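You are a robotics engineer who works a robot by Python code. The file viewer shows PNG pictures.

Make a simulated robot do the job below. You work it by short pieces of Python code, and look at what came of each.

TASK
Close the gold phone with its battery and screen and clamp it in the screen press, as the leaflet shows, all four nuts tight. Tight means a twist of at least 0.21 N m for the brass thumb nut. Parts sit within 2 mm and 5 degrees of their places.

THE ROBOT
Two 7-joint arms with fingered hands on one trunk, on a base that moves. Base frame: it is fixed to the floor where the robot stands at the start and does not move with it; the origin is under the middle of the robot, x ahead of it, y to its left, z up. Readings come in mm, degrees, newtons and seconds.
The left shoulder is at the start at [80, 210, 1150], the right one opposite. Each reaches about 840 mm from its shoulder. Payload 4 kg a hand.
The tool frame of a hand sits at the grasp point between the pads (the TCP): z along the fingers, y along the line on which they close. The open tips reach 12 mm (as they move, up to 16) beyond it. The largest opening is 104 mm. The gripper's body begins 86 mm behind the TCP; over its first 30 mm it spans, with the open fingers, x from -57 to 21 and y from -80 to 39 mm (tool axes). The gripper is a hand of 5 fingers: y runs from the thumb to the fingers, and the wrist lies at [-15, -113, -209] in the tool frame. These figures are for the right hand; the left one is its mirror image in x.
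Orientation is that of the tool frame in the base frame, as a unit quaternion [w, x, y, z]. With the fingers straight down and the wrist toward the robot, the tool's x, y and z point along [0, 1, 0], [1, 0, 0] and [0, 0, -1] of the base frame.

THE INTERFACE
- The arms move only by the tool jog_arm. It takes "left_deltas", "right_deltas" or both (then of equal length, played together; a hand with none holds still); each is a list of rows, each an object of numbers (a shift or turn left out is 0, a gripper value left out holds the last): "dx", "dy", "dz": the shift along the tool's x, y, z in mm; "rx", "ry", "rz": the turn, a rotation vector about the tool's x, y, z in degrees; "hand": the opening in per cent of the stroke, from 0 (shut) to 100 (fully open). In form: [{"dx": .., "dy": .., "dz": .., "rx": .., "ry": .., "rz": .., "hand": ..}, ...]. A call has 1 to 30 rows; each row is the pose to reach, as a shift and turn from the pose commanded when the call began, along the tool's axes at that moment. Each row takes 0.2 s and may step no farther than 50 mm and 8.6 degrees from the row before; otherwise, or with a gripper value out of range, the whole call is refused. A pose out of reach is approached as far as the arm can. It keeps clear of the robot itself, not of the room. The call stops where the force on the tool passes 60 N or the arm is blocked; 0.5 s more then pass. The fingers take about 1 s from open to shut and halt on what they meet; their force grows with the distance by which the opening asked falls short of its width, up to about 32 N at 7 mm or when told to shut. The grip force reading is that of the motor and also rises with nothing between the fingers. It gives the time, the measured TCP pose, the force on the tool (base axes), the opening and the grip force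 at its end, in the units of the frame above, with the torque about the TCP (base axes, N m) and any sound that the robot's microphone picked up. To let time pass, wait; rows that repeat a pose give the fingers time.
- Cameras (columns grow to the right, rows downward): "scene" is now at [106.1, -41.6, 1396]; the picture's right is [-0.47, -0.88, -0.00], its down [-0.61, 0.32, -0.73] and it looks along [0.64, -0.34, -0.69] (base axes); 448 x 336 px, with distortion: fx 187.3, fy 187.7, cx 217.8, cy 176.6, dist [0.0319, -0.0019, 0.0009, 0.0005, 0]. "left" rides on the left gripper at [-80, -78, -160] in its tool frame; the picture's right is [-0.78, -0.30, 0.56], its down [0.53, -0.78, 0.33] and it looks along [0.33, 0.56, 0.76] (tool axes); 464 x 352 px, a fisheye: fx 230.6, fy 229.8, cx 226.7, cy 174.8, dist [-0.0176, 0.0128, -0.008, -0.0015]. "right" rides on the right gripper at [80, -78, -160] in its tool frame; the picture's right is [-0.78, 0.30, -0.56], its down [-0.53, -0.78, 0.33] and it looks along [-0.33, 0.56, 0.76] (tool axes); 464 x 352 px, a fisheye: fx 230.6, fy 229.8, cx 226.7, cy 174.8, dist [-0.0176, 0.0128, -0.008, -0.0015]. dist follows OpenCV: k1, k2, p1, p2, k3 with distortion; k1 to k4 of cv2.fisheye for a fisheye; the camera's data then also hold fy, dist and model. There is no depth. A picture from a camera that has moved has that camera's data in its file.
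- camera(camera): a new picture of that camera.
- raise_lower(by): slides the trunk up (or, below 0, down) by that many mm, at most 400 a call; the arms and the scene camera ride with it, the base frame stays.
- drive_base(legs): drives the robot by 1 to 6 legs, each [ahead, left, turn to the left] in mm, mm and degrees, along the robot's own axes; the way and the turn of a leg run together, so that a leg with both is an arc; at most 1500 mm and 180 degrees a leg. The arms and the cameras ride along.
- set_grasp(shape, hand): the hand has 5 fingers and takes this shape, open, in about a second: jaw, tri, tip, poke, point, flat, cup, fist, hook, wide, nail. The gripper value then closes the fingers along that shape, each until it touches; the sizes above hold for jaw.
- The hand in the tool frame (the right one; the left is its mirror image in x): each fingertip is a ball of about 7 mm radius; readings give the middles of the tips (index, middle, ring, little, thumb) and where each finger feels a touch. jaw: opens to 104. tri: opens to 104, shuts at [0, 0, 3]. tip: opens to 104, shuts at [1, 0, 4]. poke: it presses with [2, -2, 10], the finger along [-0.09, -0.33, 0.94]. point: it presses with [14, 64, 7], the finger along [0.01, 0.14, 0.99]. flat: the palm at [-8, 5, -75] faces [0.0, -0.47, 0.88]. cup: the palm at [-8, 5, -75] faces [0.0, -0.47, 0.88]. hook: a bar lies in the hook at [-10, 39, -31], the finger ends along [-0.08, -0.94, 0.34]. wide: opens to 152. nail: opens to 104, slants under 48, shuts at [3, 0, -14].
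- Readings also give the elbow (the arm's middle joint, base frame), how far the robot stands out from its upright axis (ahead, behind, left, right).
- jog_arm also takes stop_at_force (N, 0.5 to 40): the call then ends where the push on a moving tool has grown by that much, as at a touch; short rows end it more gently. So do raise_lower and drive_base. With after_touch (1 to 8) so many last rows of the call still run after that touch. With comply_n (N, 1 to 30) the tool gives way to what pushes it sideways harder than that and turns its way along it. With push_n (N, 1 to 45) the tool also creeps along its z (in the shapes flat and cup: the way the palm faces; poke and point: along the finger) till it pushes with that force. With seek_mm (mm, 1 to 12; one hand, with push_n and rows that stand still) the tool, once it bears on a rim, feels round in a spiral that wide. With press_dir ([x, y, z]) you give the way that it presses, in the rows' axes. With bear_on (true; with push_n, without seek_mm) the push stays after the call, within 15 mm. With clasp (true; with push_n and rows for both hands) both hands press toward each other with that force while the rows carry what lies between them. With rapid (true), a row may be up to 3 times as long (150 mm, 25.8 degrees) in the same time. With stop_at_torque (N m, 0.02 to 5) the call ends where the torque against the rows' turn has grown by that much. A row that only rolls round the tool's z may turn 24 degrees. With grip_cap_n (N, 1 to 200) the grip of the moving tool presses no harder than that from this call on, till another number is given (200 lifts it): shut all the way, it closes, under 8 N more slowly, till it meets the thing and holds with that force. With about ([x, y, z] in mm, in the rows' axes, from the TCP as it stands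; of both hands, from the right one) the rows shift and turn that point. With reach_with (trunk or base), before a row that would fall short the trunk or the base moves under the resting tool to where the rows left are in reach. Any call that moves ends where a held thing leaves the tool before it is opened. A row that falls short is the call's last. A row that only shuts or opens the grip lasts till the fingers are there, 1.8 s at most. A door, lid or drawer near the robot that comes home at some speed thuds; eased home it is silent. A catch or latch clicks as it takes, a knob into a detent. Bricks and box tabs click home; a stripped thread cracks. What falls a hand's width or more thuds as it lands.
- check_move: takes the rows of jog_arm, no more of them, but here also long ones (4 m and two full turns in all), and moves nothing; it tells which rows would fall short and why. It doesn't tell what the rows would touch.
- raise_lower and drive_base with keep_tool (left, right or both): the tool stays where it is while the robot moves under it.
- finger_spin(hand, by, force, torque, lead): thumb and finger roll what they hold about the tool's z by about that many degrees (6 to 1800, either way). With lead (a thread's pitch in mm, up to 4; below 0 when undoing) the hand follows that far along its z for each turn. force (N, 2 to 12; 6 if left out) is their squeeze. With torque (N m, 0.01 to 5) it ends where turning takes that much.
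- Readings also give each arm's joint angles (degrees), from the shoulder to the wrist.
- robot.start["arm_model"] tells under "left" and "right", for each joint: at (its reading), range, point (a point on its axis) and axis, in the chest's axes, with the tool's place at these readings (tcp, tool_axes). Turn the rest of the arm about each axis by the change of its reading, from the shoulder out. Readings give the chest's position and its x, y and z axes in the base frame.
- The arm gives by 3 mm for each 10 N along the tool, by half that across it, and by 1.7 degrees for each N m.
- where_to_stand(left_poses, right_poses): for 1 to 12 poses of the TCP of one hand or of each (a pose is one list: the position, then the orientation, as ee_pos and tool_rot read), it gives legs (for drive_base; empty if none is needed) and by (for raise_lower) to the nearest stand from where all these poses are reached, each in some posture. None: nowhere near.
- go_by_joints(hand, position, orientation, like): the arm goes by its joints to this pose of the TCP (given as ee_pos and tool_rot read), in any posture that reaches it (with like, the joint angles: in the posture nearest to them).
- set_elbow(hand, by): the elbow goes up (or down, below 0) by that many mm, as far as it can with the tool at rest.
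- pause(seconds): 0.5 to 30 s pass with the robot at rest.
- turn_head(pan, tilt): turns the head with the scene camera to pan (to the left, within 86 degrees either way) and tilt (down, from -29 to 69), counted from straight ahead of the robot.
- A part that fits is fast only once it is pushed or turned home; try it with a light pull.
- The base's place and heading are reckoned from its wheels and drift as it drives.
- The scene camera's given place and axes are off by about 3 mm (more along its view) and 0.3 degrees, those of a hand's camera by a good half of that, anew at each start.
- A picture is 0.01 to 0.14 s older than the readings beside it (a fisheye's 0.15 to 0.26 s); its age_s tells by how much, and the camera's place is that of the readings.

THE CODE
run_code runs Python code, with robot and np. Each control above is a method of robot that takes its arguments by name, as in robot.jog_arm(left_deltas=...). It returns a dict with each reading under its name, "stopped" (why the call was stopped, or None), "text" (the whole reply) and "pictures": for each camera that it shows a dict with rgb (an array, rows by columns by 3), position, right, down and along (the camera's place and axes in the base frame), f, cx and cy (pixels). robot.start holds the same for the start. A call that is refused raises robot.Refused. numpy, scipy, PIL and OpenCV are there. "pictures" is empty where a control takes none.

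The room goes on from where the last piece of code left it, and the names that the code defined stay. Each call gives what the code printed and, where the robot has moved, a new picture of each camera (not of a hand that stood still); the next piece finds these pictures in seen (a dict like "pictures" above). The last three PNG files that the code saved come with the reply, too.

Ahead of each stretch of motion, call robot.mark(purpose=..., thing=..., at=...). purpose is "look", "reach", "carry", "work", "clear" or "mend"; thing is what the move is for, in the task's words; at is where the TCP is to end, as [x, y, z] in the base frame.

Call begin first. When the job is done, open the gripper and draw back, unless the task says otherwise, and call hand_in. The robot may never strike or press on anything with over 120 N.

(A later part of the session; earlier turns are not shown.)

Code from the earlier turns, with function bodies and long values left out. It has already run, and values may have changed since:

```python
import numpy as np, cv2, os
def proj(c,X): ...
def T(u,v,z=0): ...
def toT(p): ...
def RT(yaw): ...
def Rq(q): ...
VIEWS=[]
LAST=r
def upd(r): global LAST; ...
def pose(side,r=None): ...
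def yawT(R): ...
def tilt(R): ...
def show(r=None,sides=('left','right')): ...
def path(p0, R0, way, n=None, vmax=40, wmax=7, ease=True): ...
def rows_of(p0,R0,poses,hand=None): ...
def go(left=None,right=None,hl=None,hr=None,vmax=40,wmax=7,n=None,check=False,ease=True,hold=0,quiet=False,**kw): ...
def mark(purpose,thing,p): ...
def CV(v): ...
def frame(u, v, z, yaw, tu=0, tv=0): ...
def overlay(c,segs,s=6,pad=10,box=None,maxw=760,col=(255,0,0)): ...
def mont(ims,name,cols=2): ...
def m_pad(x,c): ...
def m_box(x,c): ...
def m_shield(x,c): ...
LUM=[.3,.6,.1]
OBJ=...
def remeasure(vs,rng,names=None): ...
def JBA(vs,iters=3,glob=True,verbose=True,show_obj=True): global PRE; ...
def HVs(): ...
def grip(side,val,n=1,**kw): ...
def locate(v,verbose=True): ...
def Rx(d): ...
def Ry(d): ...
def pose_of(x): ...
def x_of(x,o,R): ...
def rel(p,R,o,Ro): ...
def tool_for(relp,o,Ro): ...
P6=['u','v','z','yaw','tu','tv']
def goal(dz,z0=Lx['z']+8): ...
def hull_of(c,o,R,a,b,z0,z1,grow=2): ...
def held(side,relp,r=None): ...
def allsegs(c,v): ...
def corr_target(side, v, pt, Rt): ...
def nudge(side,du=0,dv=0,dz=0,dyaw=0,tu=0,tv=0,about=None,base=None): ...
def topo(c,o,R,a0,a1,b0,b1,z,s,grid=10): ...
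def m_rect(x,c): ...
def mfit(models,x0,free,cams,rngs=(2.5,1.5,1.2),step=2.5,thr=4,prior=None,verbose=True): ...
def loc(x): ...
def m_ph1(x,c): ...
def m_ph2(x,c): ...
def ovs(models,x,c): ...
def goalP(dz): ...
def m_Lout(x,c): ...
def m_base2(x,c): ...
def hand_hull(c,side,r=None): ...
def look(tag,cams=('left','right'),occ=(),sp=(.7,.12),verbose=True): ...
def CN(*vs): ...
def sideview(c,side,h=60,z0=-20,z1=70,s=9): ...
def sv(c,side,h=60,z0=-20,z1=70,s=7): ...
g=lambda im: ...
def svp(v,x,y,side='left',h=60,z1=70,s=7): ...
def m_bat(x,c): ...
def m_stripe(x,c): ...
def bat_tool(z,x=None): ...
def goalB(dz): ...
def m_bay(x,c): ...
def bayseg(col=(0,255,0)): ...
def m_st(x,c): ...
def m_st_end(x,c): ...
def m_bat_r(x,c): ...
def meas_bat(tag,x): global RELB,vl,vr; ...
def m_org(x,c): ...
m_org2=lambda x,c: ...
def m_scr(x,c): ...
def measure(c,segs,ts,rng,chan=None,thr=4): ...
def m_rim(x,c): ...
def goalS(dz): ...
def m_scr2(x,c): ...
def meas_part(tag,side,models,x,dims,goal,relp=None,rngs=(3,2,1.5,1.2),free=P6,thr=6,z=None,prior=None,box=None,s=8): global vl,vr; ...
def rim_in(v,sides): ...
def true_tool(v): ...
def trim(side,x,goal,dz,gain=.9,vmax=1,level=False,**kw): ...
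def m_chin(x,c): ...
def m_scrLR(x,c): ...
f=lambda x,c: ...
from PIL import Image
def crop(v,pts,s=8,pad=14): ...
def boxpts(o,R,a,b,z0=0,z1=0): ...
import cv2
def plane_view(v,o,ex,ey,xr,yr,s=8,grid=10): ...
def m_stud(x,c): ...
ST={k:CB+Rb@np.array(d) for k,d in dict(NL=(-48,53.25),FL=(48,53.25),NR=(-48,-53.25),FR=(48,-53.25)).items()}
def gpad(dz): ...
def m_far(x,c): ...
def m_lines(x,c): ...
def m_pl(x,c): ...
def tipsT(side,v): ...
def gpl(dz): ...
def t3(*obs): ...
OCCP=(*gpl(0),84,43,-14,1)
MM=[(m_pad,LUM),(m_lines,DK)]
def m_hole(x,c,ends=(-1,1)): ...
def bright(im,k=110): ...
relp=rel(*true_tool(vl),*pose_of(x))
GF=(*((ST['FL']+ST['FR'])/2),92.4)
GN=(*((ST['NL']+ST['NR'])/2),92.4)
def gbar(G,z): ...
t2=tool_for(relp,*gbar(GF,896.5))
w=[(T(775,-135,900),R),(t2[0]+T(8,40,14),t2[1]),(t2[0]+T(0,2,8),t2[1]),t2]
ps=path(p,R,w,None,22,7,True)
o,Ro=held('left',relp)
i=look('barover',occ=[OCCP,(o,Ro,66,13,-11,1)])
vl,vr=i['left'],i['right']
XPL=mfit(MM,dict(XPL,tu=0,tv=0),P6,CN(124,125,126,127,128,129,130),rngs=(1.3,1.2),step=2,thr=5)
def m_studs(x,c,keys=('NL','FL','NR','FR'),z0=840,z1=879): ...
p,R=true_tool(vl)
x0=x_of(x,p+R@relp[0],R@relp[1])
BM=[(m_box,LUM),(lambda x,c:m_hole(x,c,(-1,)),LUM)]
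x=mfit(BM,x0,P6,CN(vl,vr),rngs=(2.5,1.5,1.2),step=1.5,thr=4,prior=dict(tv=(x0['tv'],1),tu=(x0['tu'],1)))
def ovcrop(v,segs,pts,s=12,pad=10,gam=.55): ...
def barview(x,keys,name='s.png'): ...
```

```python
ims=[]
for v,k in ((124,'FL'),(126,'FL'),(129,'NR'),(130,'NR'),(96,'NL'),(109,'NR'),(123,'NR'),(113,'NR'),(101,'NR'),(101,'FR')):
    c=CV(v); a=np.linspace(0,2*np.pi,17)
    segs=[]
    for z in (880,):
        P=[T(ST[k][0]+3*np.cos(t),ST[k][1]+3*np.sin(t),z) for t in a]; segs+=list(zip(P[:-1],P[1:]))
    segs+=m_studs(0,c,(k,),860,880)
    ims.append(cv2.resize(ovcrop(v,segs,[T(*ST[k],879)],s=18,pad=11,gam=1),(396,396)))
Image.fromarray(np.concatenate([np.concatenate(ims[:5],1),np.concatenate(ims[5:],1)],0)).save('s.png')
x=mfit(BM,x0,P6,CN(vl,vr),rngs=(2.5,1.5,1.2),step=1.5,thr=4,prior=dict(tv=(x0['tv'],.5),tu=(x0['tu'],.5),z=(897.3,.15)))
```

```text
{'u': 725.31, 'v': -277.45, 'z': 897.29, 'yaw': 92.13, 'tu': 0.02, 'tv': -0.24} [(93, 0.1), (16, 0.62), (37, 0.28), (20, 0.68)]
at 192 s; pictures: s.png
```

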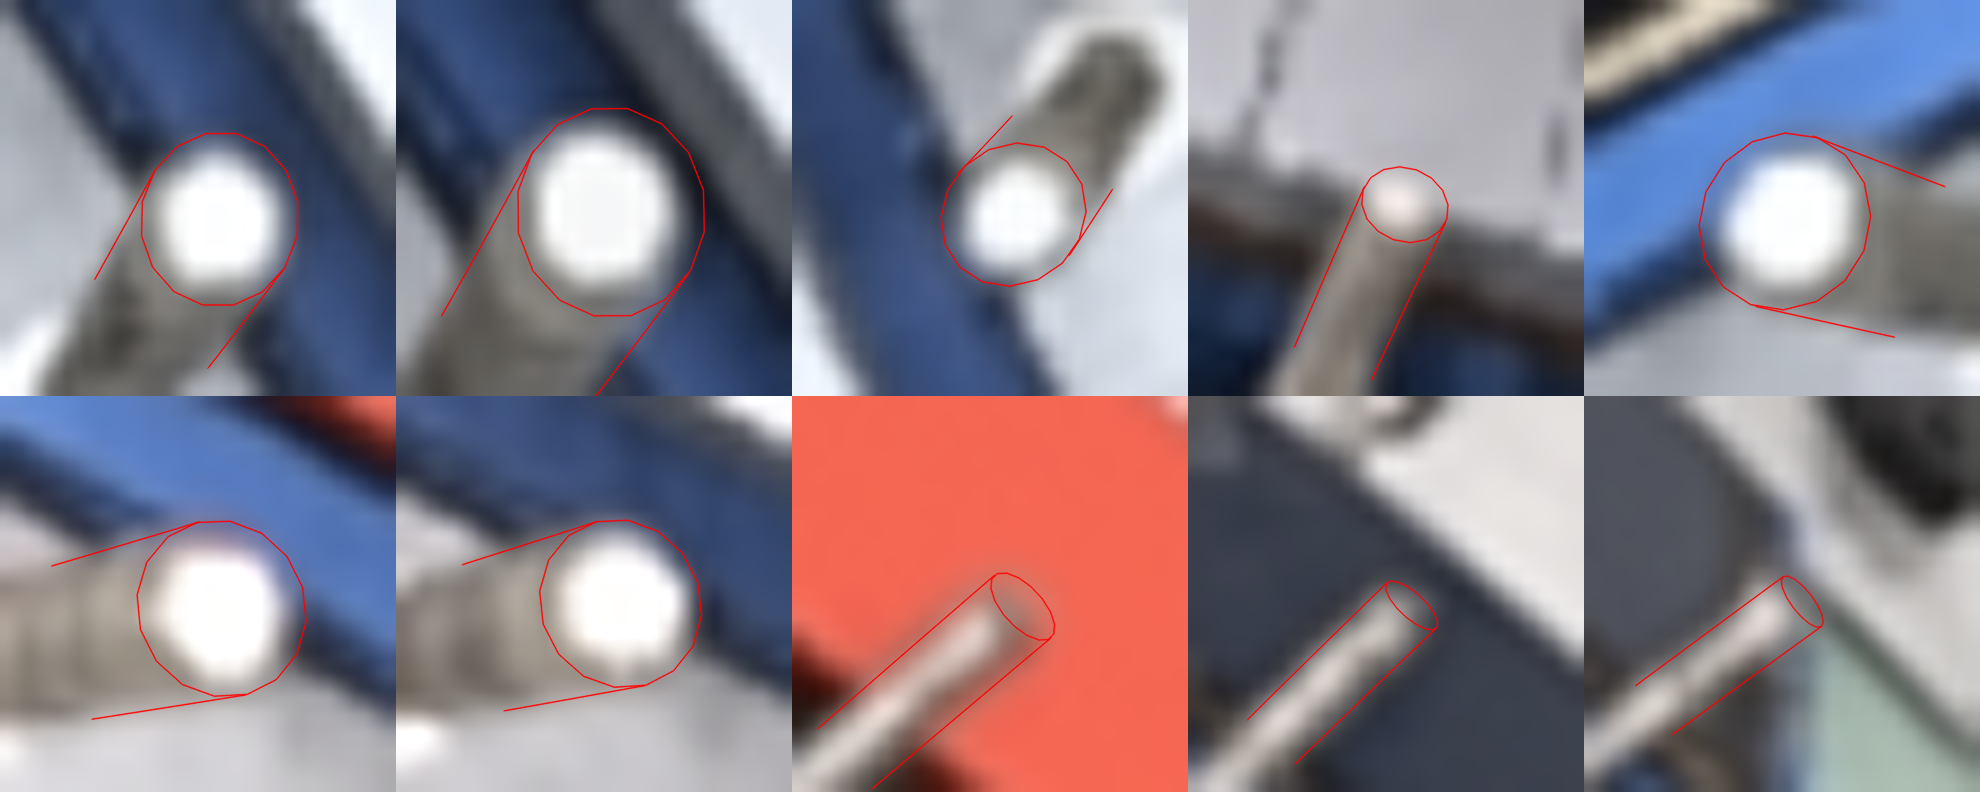

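```python
relp=rel(*true_tool(vl),*pose_of(x))
ab=pose_of(x)[0]
w=[nudge('left',-.75,.05,-3,.27,tv=.2,about=ab),nudge('left',-.75,.05,-13,.27,tv=.2,about=ab)]
r=go(left=w,vmax=2.2,hold=2,stop_at_force=4)
def meas_bar(tag,G,keys,x,zp=.3):
    global vl,vr
    o,Ro=held('left',relp)
    i=look(tag,occ=[(o,Ro,66,13,-11,1)]+EXTRA); vl,vr=i['left'],i['right']
    p,R=true_tool(vl); x0=x_of(x,p+R@relp[0],R@relp[1])
    x=mfit(BM,x0,P6,CN(vl,vr),rngs=(2.5,1.5,1.2),step=1.5,thr=4,prior=dict(tv=(x0['tv'],.5),tu=(x0['tu'],.5),z=(x0['z'],zp)))
    print('  by tool',{k:round(float(x0[k]),2) for k in P6},'err',round(x['u']-G[0],2),round(x['v']-G[1],2),round(x['yaw']-G[2],2),LAST.get('left_touch'))
    barview(x,keys); return x
EXTRA=[(*gpl(0),80,39,-14,-1)]
x=meas_bar('baron',GF,('FL','FR'),x)
```

```text
t 193.9 stopped None {}
  left T [ 721.7 -276.4  884.1] yaw 2.11 tilt [0.72, 0.16] F [-0.1  0.8  0.2] M [0.0, -0.02, 0.0] gap 17.7 grip 12.4 q [-9.1, 33.5, -32.7, 79.8, -8.0, -80.3, 43.1]
131 left baron dT [0.48, 0.42, -0.5] [0.05, -0.04, -0.05] sd [0.38, 0.33, 0.22] 122 0.09
132 right baron dT [-0.2, -0.41, 0.48] [-0.06, 0.06, -0.06] sd [0.42, 0.39, 0.27] 174 0.1
{'u': 724.22, 'v': -277.0, 'z': 883.66, 'yaw': 92.55, 'tu': 0.58, 'tv': -0.45} [(89, 0.09), (18, 0.51), (35, 0.28), (13, 0.1)]
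  by tool {'u': 724.21, 'v': -277.05, 'z': 883.7, 'yaw': 92.5, 'tu': 0.57, 'tv': -0.34} err -0.19 0.39 0.15 [[-8.2, 11.3, 4.2], [9.2, 11.4, 2.5], None, None, [0.2, -9.0, 2.7]]
at 194 s; pictures: scene, left, s.png
```

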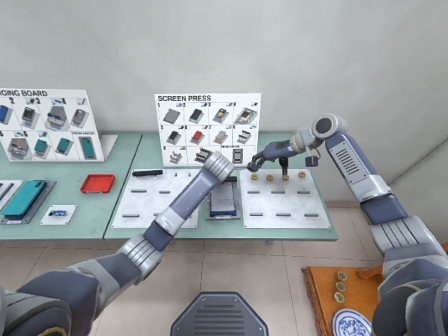

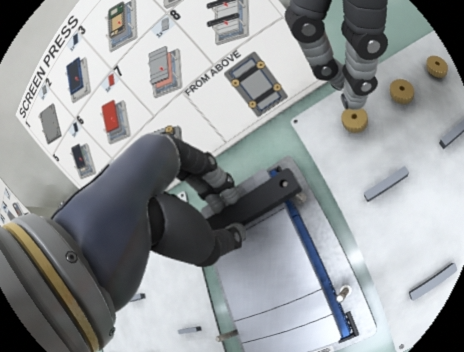

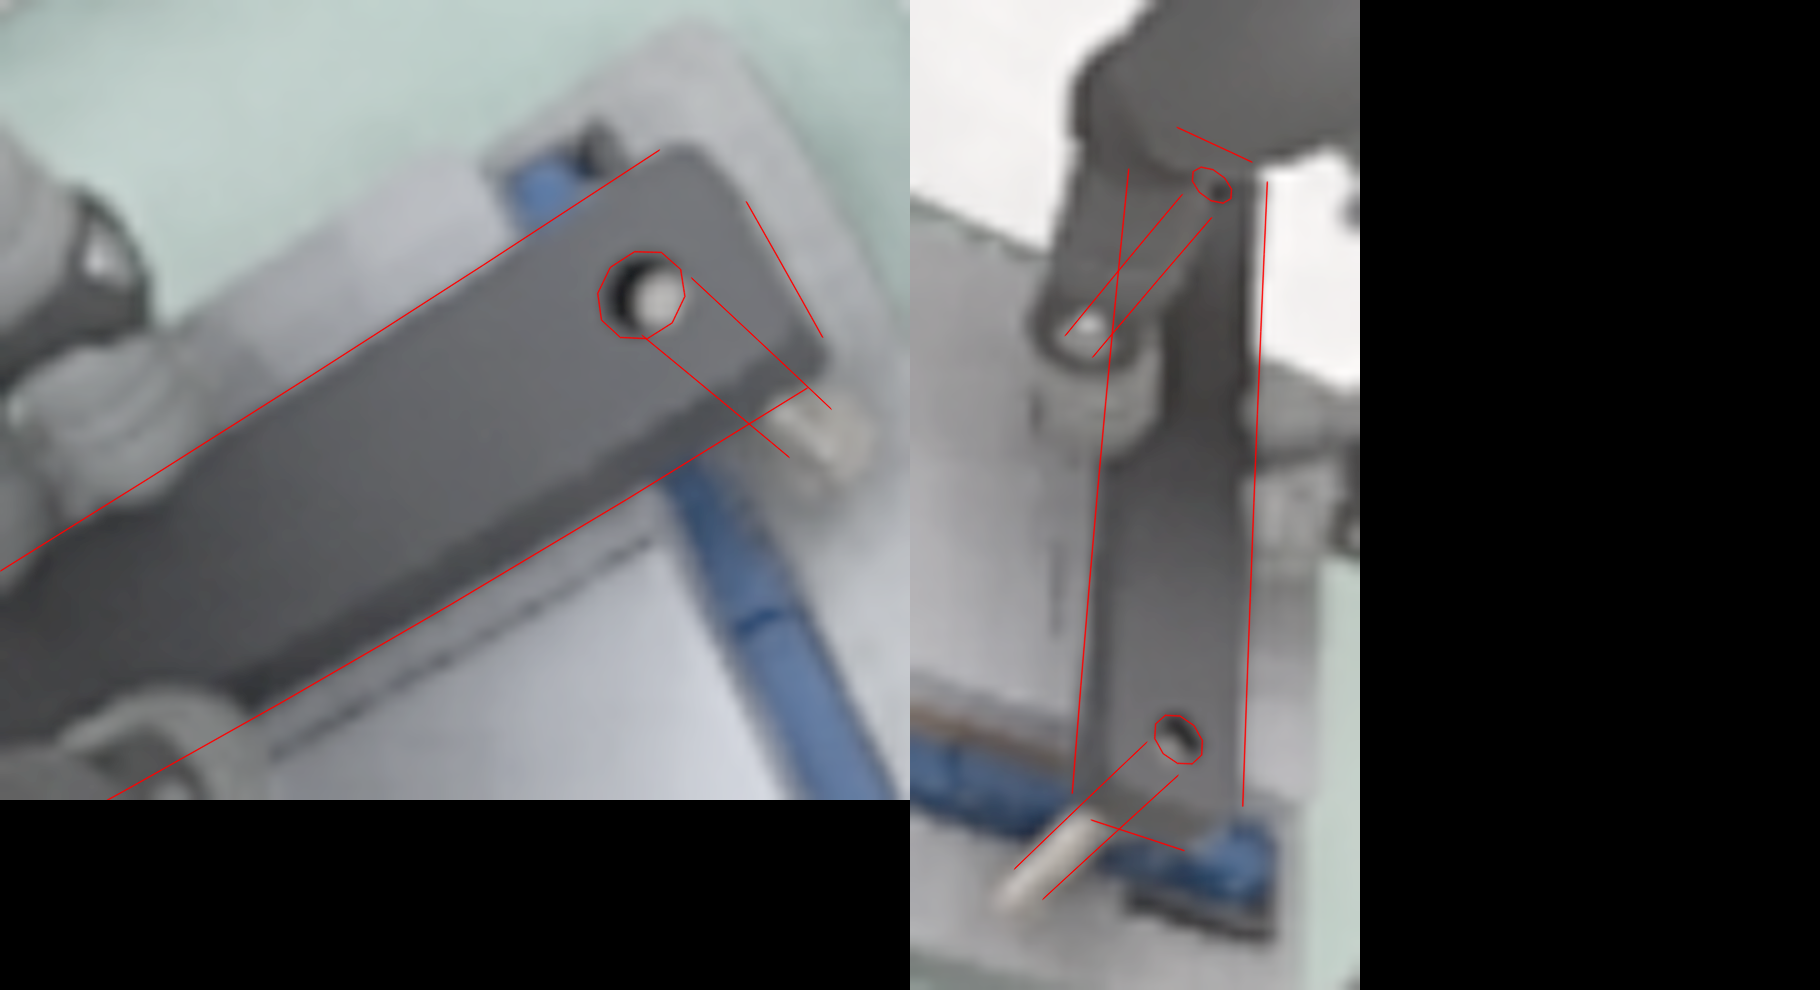

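```python
r=go(left=[nudge('left',0,-.2,-8.3)],vmax=2.5,hold=2,stop_at_force=4)
x=meas_bar('barlow',GF,('FL','FR'),x)
```

```text
t 195.7 stopped None {}
  left T [ 723.1 -278.1  875.5] yaw 2.11 tilt [0.72, 0.16] F [ 0.2 -0.3 -1. ] M [-0.01, 0.0, 0.02] gap 17.7 grip 12.2 q [-9.1, 32.8, -32.8, 79.0, -8.4, -78.9, 43.5]
133 left barlow dT [0.0, -1.59, 0.97] [-0.06, 0.05, -0.04] sd [0.37, 0.3, 0.17] 139 0.1
134 right barlow dT [-0.15, -0.47, 0.48] [-0.06, 0.06, -0.06] sd [0.43, 0.38, 0.27] 170 0.1
{'u': 723.38, 'v': -276.99, 'z': 875.31, 'yaw': 93.31, 'tu': 0.56, 'tv': -0.19} [(92, 0.27), (12, 0.37), (30, 0.16), (17, 0.43)]
  by tool {'u': 724.04, 'v': -277.08, 'z': 875.25, 'yaw': 92.51, 'tu': 0.54, 'tv': -0.23} err -1.03 0.4 0.91 [[-8.0, 10.7, 3.3], [8.7, 11.4, 2.5], None, None, [-0.5, -9.5, 3.0]]
at 196 s; pictures: scene, left, s.png
```

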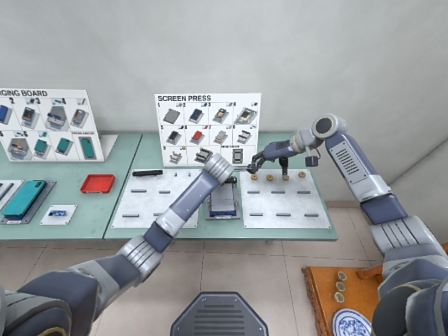

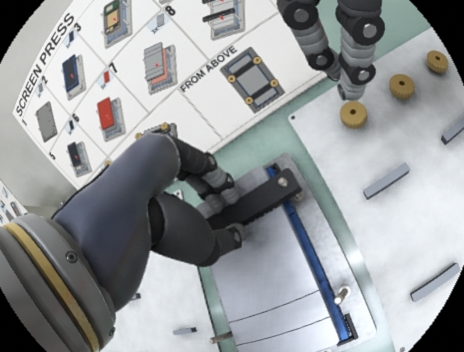

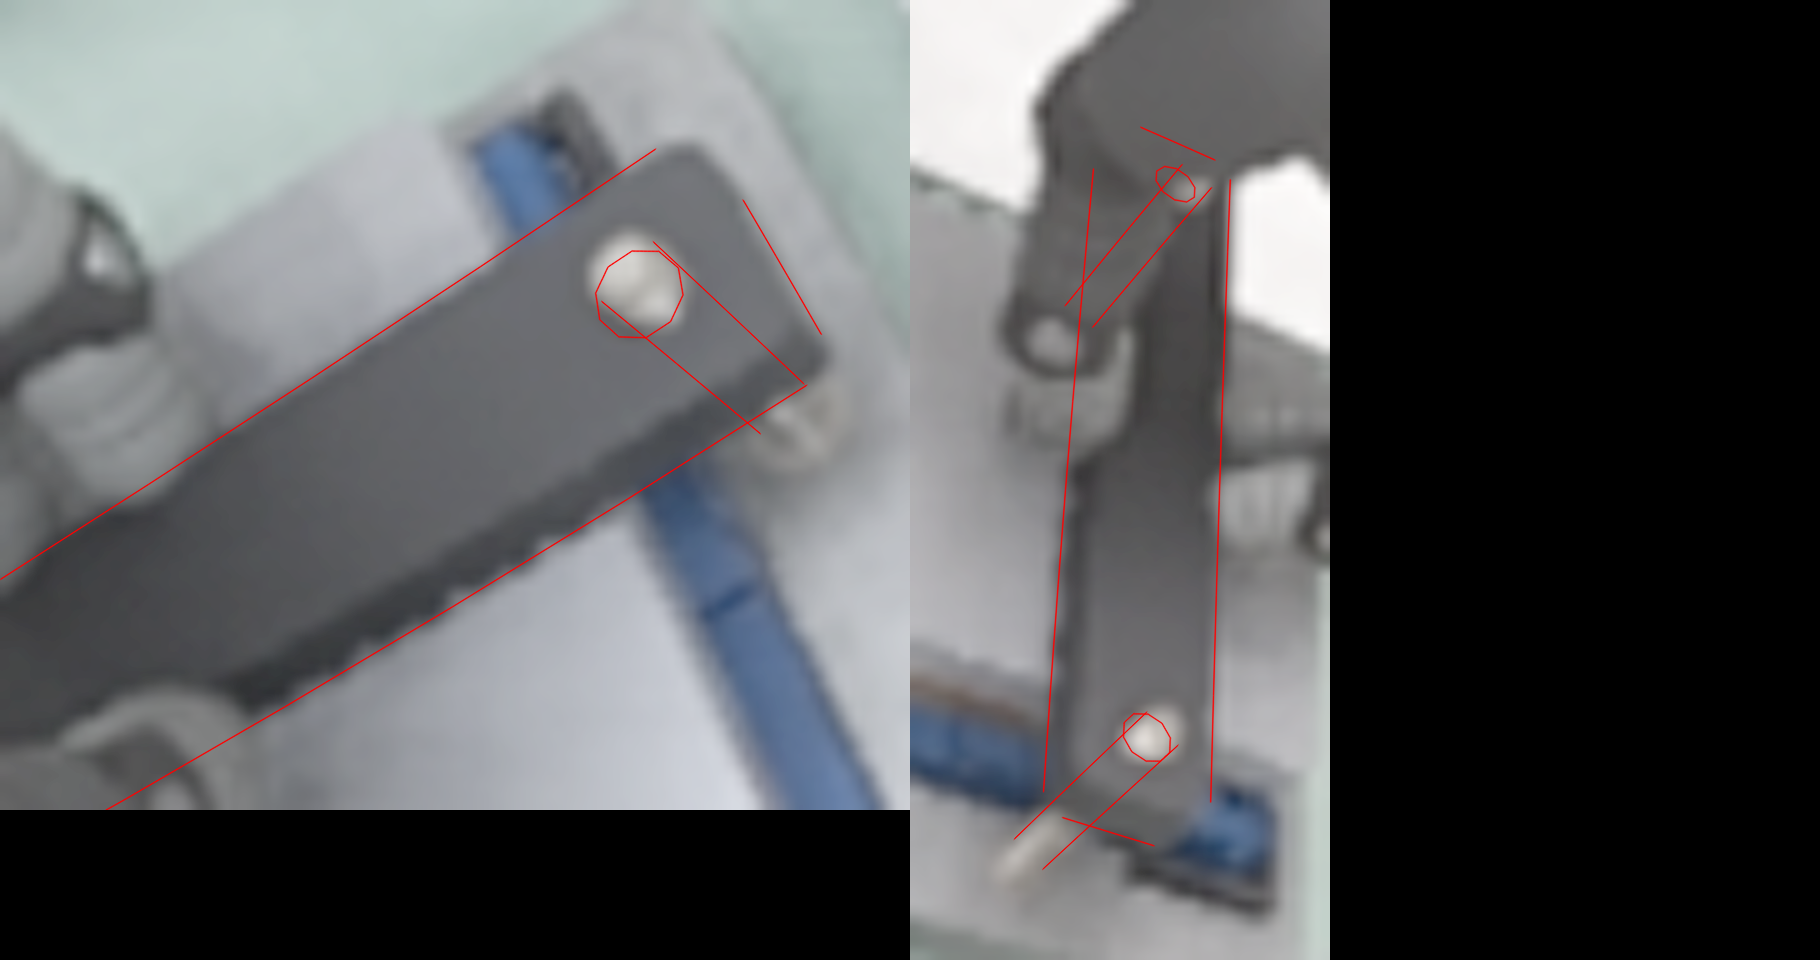

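```python
p,R=pose('left')
mark('clear','black bar',p+T(0,0,30))
r=upd(robot.jog_arm(left_deltas=[{'hand':22,'dz':.6},{'hand':27,'dz':.3},{'hand':30,'dz':-3}])); show(r,('left',))
p,R=pose('left'); B2=OBJ['bar2']['x']
Rg=RT(B2['yaw']-90)@Rx(-.9)
w=[(p+T(0,3,24),R),(p+T(10,50,34),R),(T(B2['u']-8,B2['v']-35,895),Rg),(T(B2['u'],B2['v']-2,880),Rg),(T(B2['u'],B2['v'],868),Rg)]
ps=path(p,R,w,None,30,7,True); print(len(ps)); print(np.round([toT(a[0]) for a in ps],0).tolist())
mark('reach','black bar',T(B2['u'],B2['v'],843))
r=go(left=w,vmax=30,hold=2)
EXTRA.append((*gbar(GF,873),66,13,-11,8))
i=look('bar2hover',occ=EXTRA); vl,vr=i['left'],i['right']
print(tipsT('left',vl))
xf=dict(x); xf.update(u=GF[0],v=GF[1],z=873,yaw=92.4,tu=0,tv=0)
xf=mfit([(m_box,LUM)],xf,['u','z','yaw'],CN(vr),rngs=(2,1.5,1.2),step=1.5,thr=6,prior=dict(u=(GF[0],.5)))
b2=dict(B2); b2.update(a=62.6,b=10,h=9.5,z=843.2,hh=53,hr=3.7,r=3,tu=0,tv=0)
b2=mfit(BM,b2,['u','v','yaw'],CN(vl,122,124),rngs=(2.5,1.5,1.2),step=1.5,thr=5)
mont([ovcrop(vl,m_box(b2,CV(vl))+m_hole(b2,0),boxpts(*pose_of(b2),64,20),8),ovcrop(vr,m_box(xf,CV(vr)),boxpts(*gpl(0),85,60),7)],'s.png')
```

```text
t 197.4 stopped None {}
  left T [ 722.3 -278.4  877.5] yaw 2.11 tilt [0.72, 0.16] F [ 0.7  0.1 -0.8] M [0.05, -0.01, -0.02] gap 31.5 grip 0.0 q [-9.1, 32.9, -32.7, 79.3, -8.3, -79.4, 43.3]
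15
[[722.0, -277.0, 887.0], [724.0, -268.0, 903.0], [729.0, -242.0, 909.0], [735.0, -215.0, 911.0], [740.0, -188.0, 909.0], [746.0, -161.0, 907.0], [751.0, -134.0, 905.0], [757.0, -107.0, 903.0], [762.0, -80.0, 901.0], [768.0, -53.0, 899.0], [773.0, -26.0, 897.0], [778.0, 1.0, 895.0], [784.0, 26.0, 886.0], [788.0, 40.0, 876.0], [788.0, 42.0, 868.0]]
t 201.6 stopped None {}
  left T [787.5  42.8 868.8] yaw 0.16 tilt [0.98, -0.08] F [-0.3 -0.8 -0.3] M [-0.01, -0.01, 0.01] gap 31.8 grip 0.2 q [27.3, 34.3, -19.1, 72.0, 16.8, -66.8, -9.2]
135 left bar2hover dT [-0.46, 0.23, 0.61] [-0.04, 0.03, 0.09] sd [0.39, 0.43, 0.18] 96 0.06
136 right bar2hover dT [0.57, -0.12, 0.03] [-0.11, -0.03, 0.02] sd [0.38, 0.24, 0.27] 212 0.1
(array([788. ,  43.8, 869.6]), [array([809.3,  34.6, 866.3]), array([810.3,  52.4, 866.6]), array([765.3,  43.1, 865.9])], None)
{'u': 723.82, 'v': -277.39, 'z': 873.72, 'yaw': 92.04, 'tu': 0.0, 'tv': 0.0} [(89, 0.17)]
{'u': 789.0, 'v': 41.75, 'z': 843.2, 'yaw': 88.24, 'tu': 0.0, 'tv': 0.0} [(50, 0.33), (4, 0.22), (36, 0.54), (11, 0.21), (18, 0.6), 0]
at 202 s; pictures: scene, left, s.png
```

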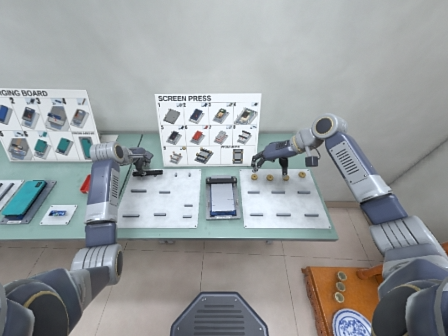

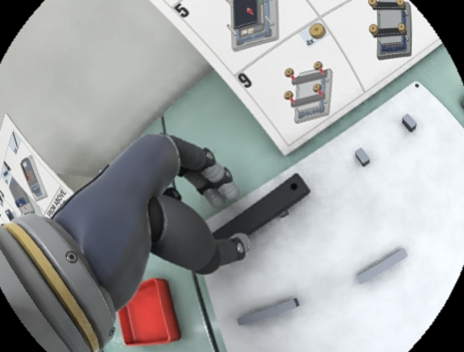

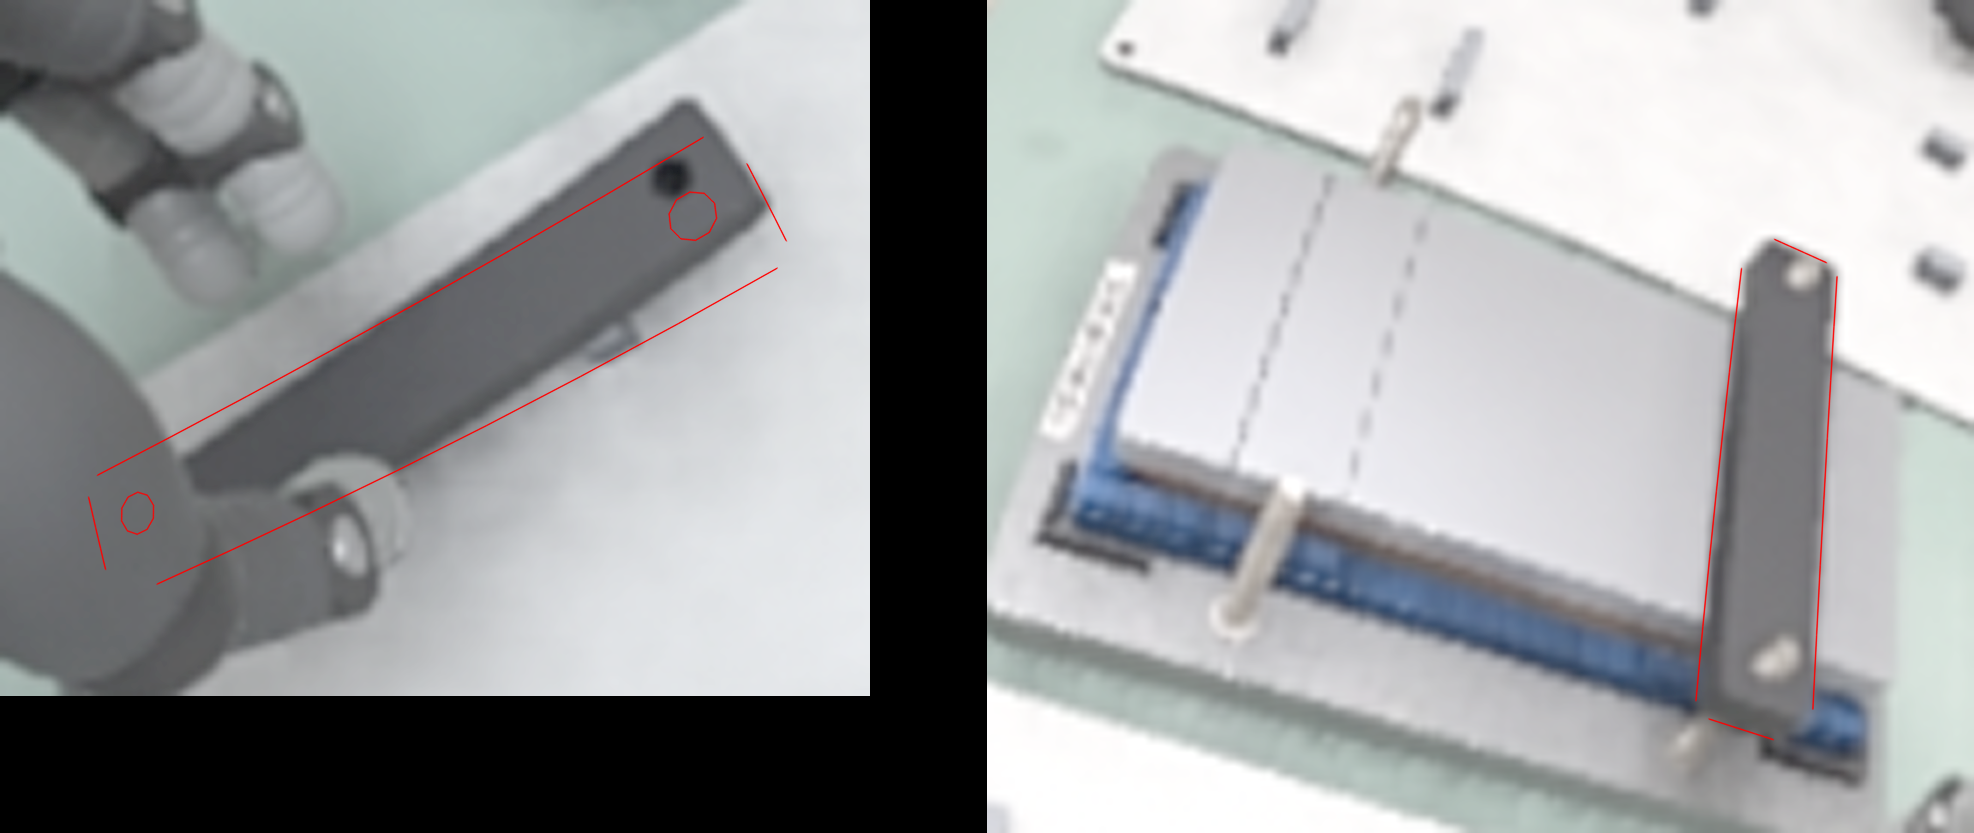

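```python
b2o=dict(b2); b2o.update({k:B2[k] for k in('u','v','yaw')})
ims=[]
for v in (122,124,126,127,128,130,135,136):
    c=CV(v); segs=m_box(b2o,c)+m_pad(OBJ['matA']['x'],c)
    try: ims.append(cv2.resize(ovcrop(v,segs,boxpts(*pose_of(b2o),64,20),8),(490,490)))
    except Exception as e: ims.append(np.zeros((490,490,3),np.uint8))
Image.fromarray(np.concatenate([np.concatenate(ims[:4],1),np.concatenate(ims[4:],1)],0)).save('s.png')
```

```text
at 202 s; pictures: s.png
```

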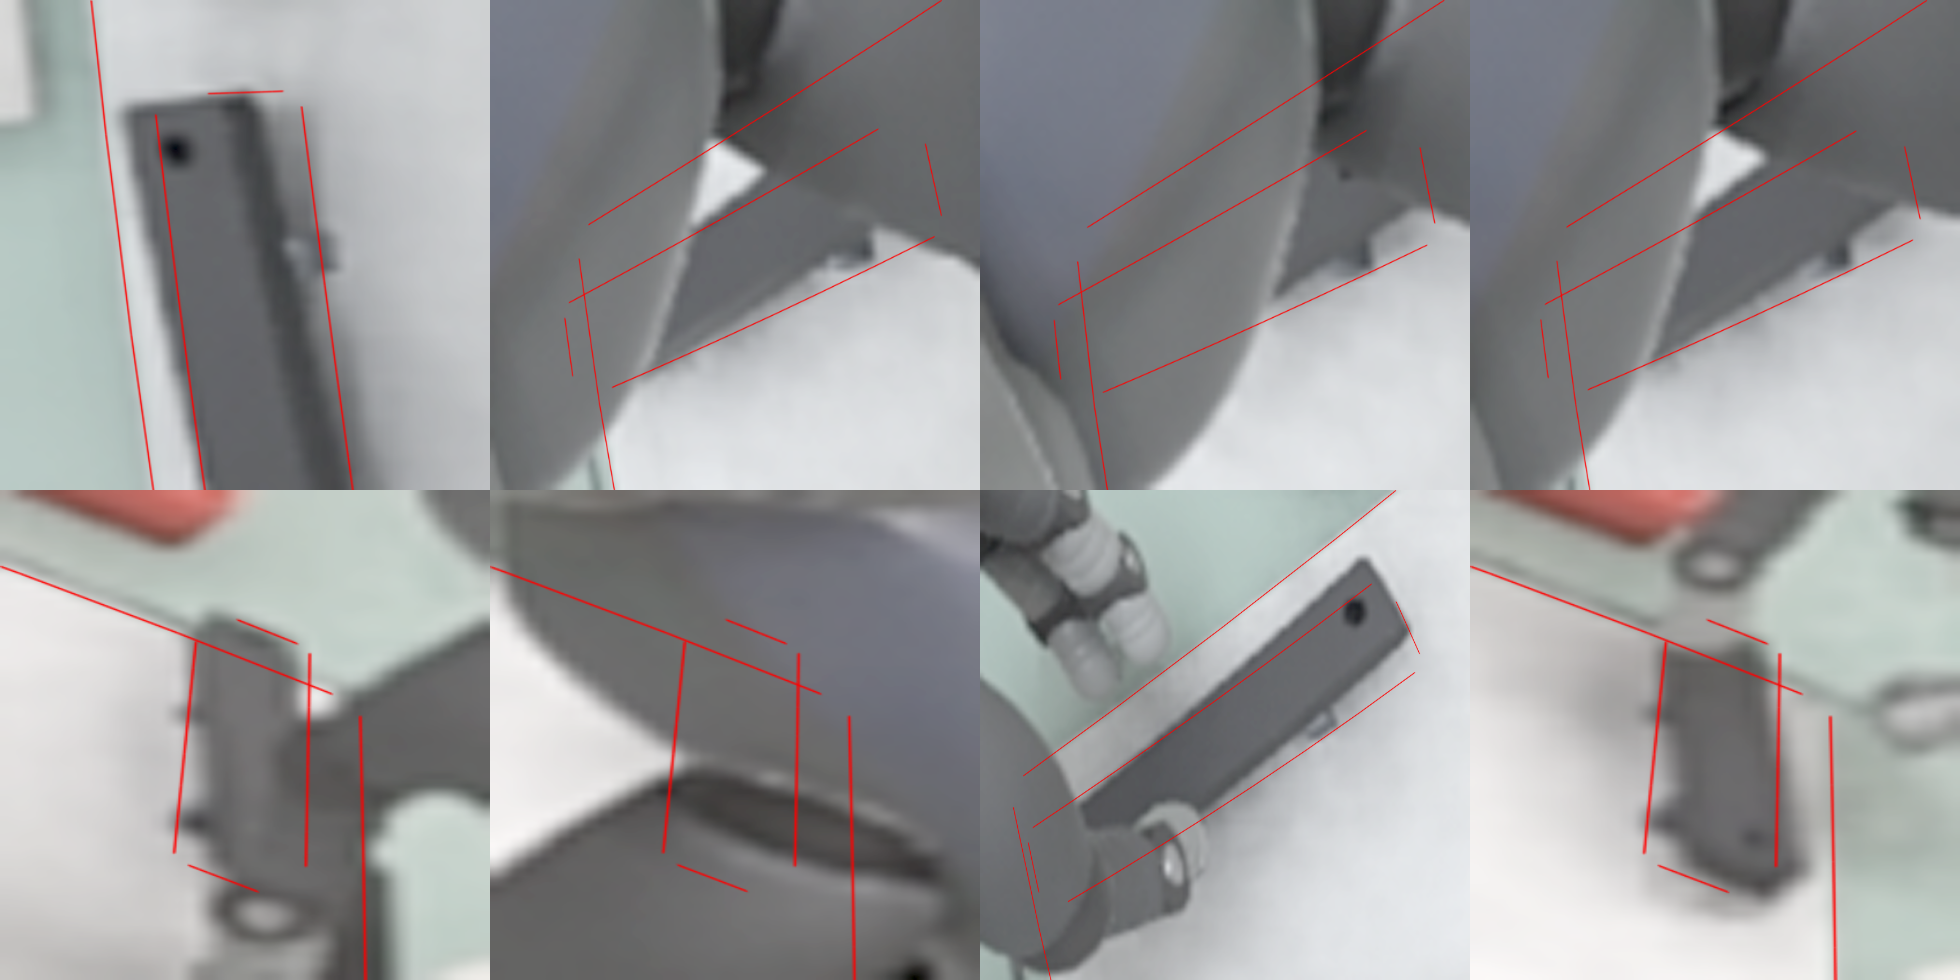

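```python
ims=[]
for v in (30,44,50,52,57,59,61,70,80,82,87,93):
    c=CV(v); segs=m_box(b2o,c)
    try: im=cv2.resize(ovcrop(v,segs,boxpts(*pose_of(b2o),64,20),8),(330,330))
    except Exception as e: im=np.zeros((330,330,3),np.uint8)
    cv2.putText(im,'%d %s'%(v,VIEWS[v]['tag']),(5,20),0,.6,(0,0,255),2); ims.append(im)
Image.fromarray(np.concatenate([np.concatenate(ims[:6],1),np.concatenate(ims[6:],1)],0)).save('s.png')
b2.update(u=788.5,v=42,yaw=96)
b2=mfit([(m_box,LUM)],b2,['u','v','yaw'],CN(vl,122,136),rngs=(4,3,2,1.5,1.2),step=1.5,thr=5)
b2=mfit(BM,b2,['u','v','yaw'],CN(vl,122,136),rngs=(1.5,1.2),step=1.5,thr=5)
mont([ovcrop(v,m_box(b2,CV(v))+m_hole(b2,0),boxpts(*pose_of(b2),64,20),8) for v in (vl,136)],'s2.png')
```

```text
{'u': 789.55, 'v': 41.76, 'z': 843.2, 'yaw': 94.89, 'tu': 0.0, 'tv': 0.0} [(108, 0.06), (63, 0.12), (25, 0.15)]
{'u': 789.55, 'v': 41.79, 'z': 843.2, 'yaw': 94.89, 'tu': 0.0, 'tv': 0.0} [(108, 0.06), (20, 0.52), (63, 0.1), (20, 0.47), (25, 0.15), (12, 0.45)]
at 202 s; pictures: s.png, s2.png
```

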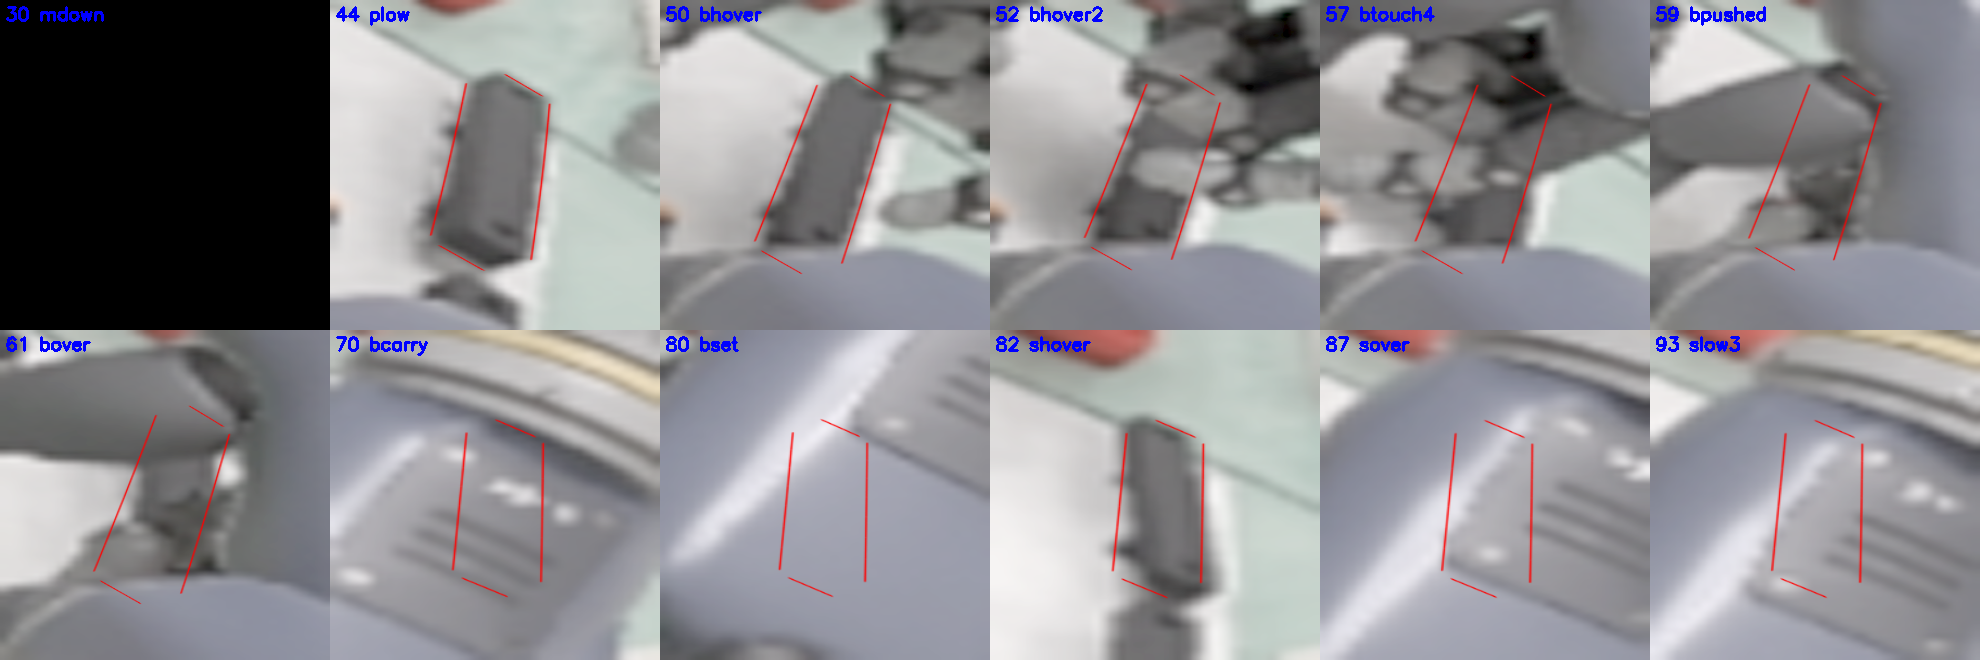

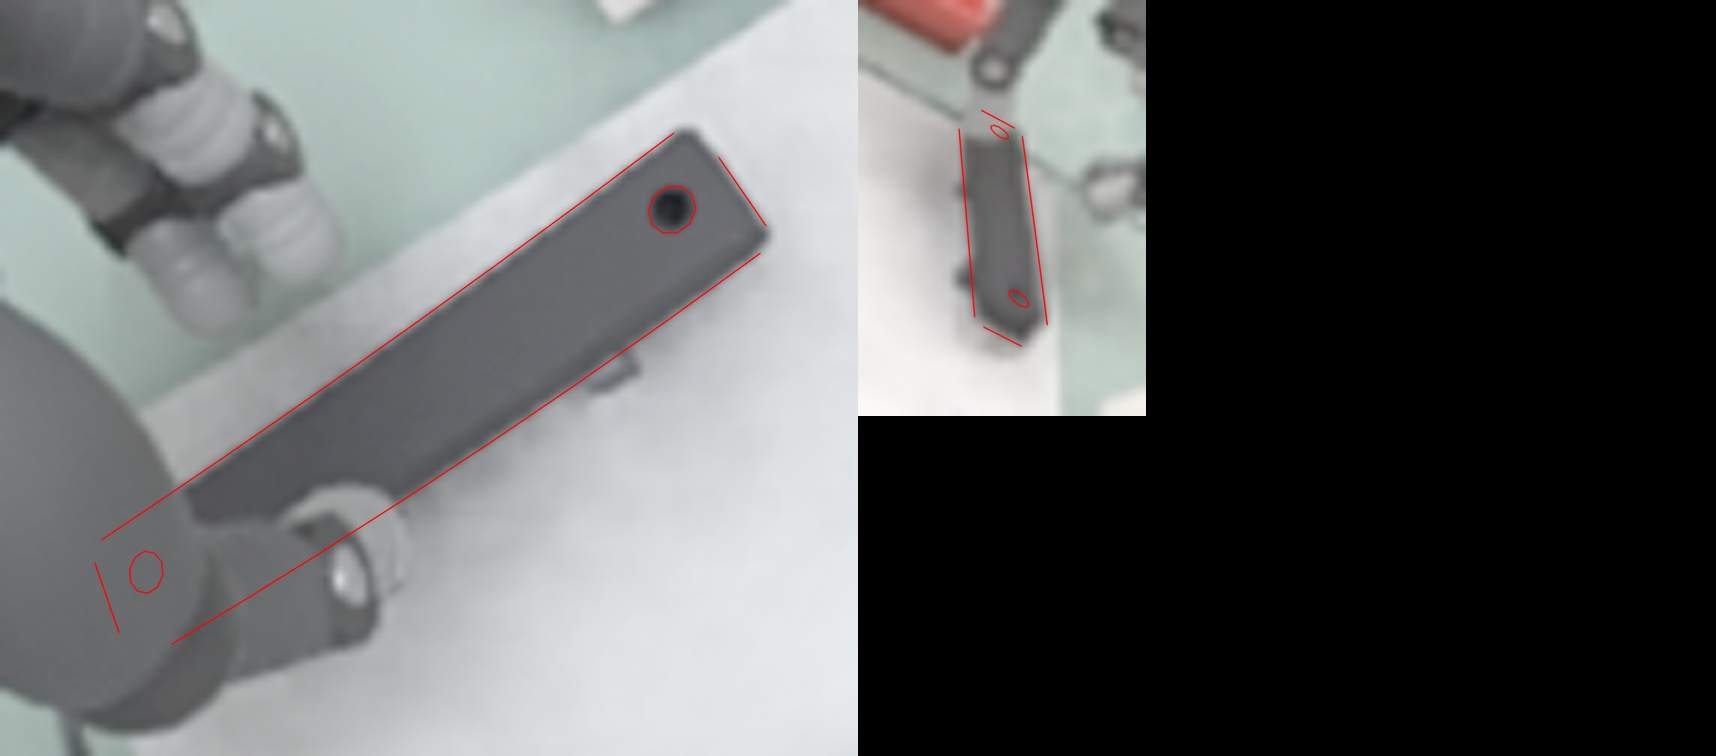

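```python
OBJ['bar2']['v1']=52
locate(vl)
pt,Rt=corr_target('left',vl,T(b2['u']-.3,b2['v'],843.2),RT(b2['yaw']-90)@Rx(-.9))
r=go(left=[(pt+T(0,0,11),Rt),(pt,Rt)],vmax=7,wmax=2.5,hold=2,stop_at_force=6)
i=look('bar2down',cams=('left',),occ=EXTRA); vl=i['left']
print(tipsT('left',vl))
y=mfit([(m_box,LUM)],b2,['u','v','yaw'],CN(vl),rngs=(3,2,1.5,1.2),step=1.5,thr=5)
```

```text
135 left bar2hover dT [-0.39, 0.15, 0.61] [-0.02, 0.04, 0.08] sd [0.41, 0.47, 0.18] 81 0.05
t 203.5 stopped None {}
  left T [788.9  39.9 842.5] yaw 4.38 tilt [0.73, 0.01] F [-0.7  0.2 -0.4] M [-0.03, 0.02, 0.01] gap 31.8 grip 0.1 q [25.7, 32.4, -19.0, 69.4, 12.7, -62.4, -3.8]
137 left bar2down dT [0.17, 0.36, 0.84] [-0.0, -0.02, 0.09] sd [0.46, 0.52, 0.48] 67 0.06
(array([790. ,  41.1, 842. ]), [array([811.9,  33.6, 838.6]), array([811.5,  51.4, 838.9]), array([767.4,  38.8, 838.4])], None)
{'u': 789.77, 'v': 42.43, 'z': 843.2, 'yaw': 94.9, 'tu': 0.0, 'tv': 0.0} [(98, 0.12)]
at 204 s; pictures: scene, left
```

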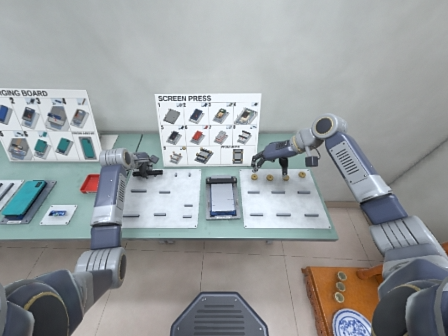

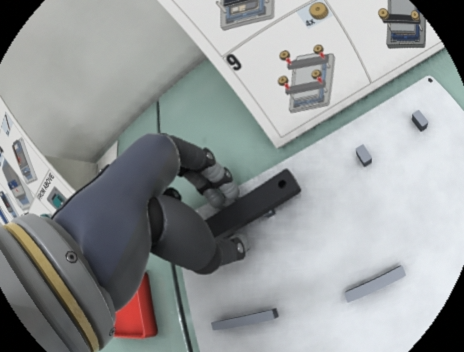

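```python
d=dict(dx=.9,dy=-.6,dz=-.7)
r=upd(robot.jog_arm(left_deltas=[{'hand':22,**d},{'hand':17,**d},{'hand':0,**d}],grip_cap_n=12)); show(r,('left',)); print(r['left_fingertips'],r.get('left_touch'))
assert r['left_grasp_force']>9 and r['left_finger_gap']>12
i=look('bar2grip',cams=('left',),occ=EXTRA); vl=i['left']
x=mfit([(m_box,LUM)],y,['u','v','yaw'],CN(vl),rngs=(3,2,1.5,1.2),step=1.5,thr=5)
relp=rel(*true_tool(vl),*pose_of(x)); print(relp)
t2=tool_for(relp,*gbar(GN,896.5)); print(toT(t2[0]),yawT(t2[1]),tilt(t2[1]))
p,R=pose('left')
w=[(p+T(0,0,14),R),(p+T(-15,-25,48),R),(t2[0]+T(30,70,14),t2[1]),(t2[0]+T(1,3,8),t2[1]),t2]
print(go(left=w,vmax=26,check=True))
ps=path(p+T(0,0,9),R,w,None,26,7,True); print(len(ps)); print(np.round([toT(a[0]) for a in ps],0).tolist())
```

```text
t 205.4 stopped None {}
  left T [788.4  42.4 843.9] yaw 4.38 tilt [0.73, 0.01] F [-0.3  0.6  0.4] M [-0.02, 0.02, -0.02] gap 18.8 grip 11.7 q [25.8, 32.5, -18.9, 69.4, 12.8, -62.4, -4.0]
[[-9.3, 15.2, 4.4], [9.1, 15.8, 2.4], [25.3, -6.1, -62.1], [36.6, -6.9, -67.8], [-0.2, -14.9, 1.8]] [[-8.8, 11.7, 4.5], [9.2, 10.8, 2.1], None, None, [0.4, -9.1, 2.1]]
138 left bar2grip dT [0.29, -0.44, 0.13] [-0.1, -0.02, 0.01] sd [0.37, 0.48, 0.21] 69 0.06
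{'u': 790.02, 'v': 42.5, 'z': 843.2, 'yaw': 94.05, 'tu': 0.0, 'tv': 0.0} [(98, 0.09)]
(array([ 0.9,  0.8, -0.2]), array([[ 1.,  0., -0.],
       [ 0., -1.,  0.],
       [-0., -0., -1.]]))
[ 627.7 -282.3  896.3] 2.753543618192779 [ 0.8 -0.1]
every row is in reach
left fingertips at the last pose, as now bent (base frame): [[586.0, -396.0, 892.0], [589.0, -378.0, 893.0], [568.0, -359.0, 957.0], [568.0, -348.0, 963.0], [558.0, -383.0, 893.0]]
17
[[787.0, 40.0, 861.0], [780.0, 29.0, 877.0], [771.0, 12.0, 892.0], [759.0, -10.0, 894.0], [748.0, -33.0, 896.0], [736.0, -56.0, 898.0], [725.0, -79.0, 900.0], [713.0, -102.0, 901.0], [702.0, -125.0, 903.0], [690.0, -148.0, 905.0], [679.0, -171.0, 907.0], [667.0, -194.0, 909.0], [656.0, -217.0, 910.0], [646.0, -240.0, 908.0], [635.0, -264.0, 906.0], [629.0, -280.0, 903.0], [628.0, -282.0, 896.0]]
at 205 s; pictures: scene, left
```

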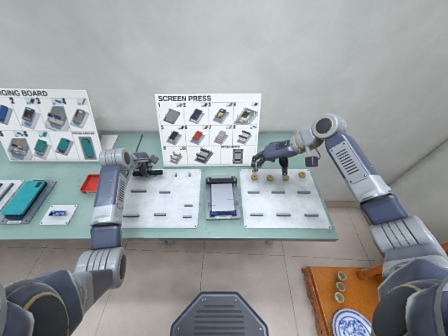

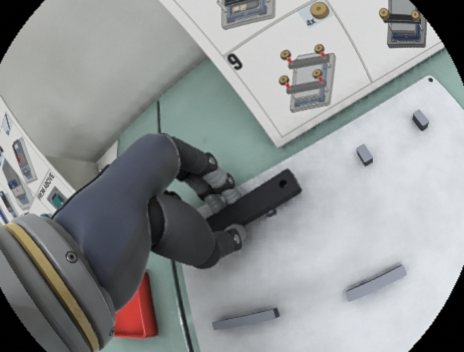

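```python
mark('carry','black bar',T(GN[0],GN[1],874))
ps=[(p+T(0,0,z),R) for z in (1.5,4.5,9)]+ps
r=upd(robot.jog_arm(left_deltas=rows_of(p,R,ps+[ps[-1]]*3,None))); show(r,('left',))
x=meas_bar('bar2over',GN,('NL','NR'),x)
```

```text
t 210.7 stopped None {}
  left T [ 629.4 -283.8  895.7] yaw 3.08 tilt [1.11, -0.45] F [ 0.7 -0.4  0.1] M [-0.01, 0.02, 0.02] gap 17.9 grip 11.7 q [-10.3, 21.8, -37.4, 98.2, -15.7, -90.4, 48.0]
139 left bar2over dT [0.41, -0.11, -0.19] [0.04, 0.05, 0.07] sd [0.31, 0.35, 0.35] 166 0.08
140 right bar2over dT [0.39, -0.2, -0.27] [0.01, -0.01, -0.11] sd [0.39, 0.35, 0.27] 170 0.11
{'u': 629.69, 'v': -284.8, 'z': 895.47, 'yaw': 92.82, 'tu': -0.16, 'tv': -0.75} [(92, 0.11), (19, 0.43), (39, 0.17), (20, 0.47)]
  by tool {'u': 629.92, 'v': -285.0, 'z': 895.47, 'yaw': 92.68, 'tu': -0.1, 'tv': 0.25} err 1.2 -3.39 0.42 [[-7.8, 11.1, 3.9], [8.1, 10.4, 3.0], None, None, [-0.4, -8.8, 2.9]]
at 211 s; pictures: scene, left, s.png
```

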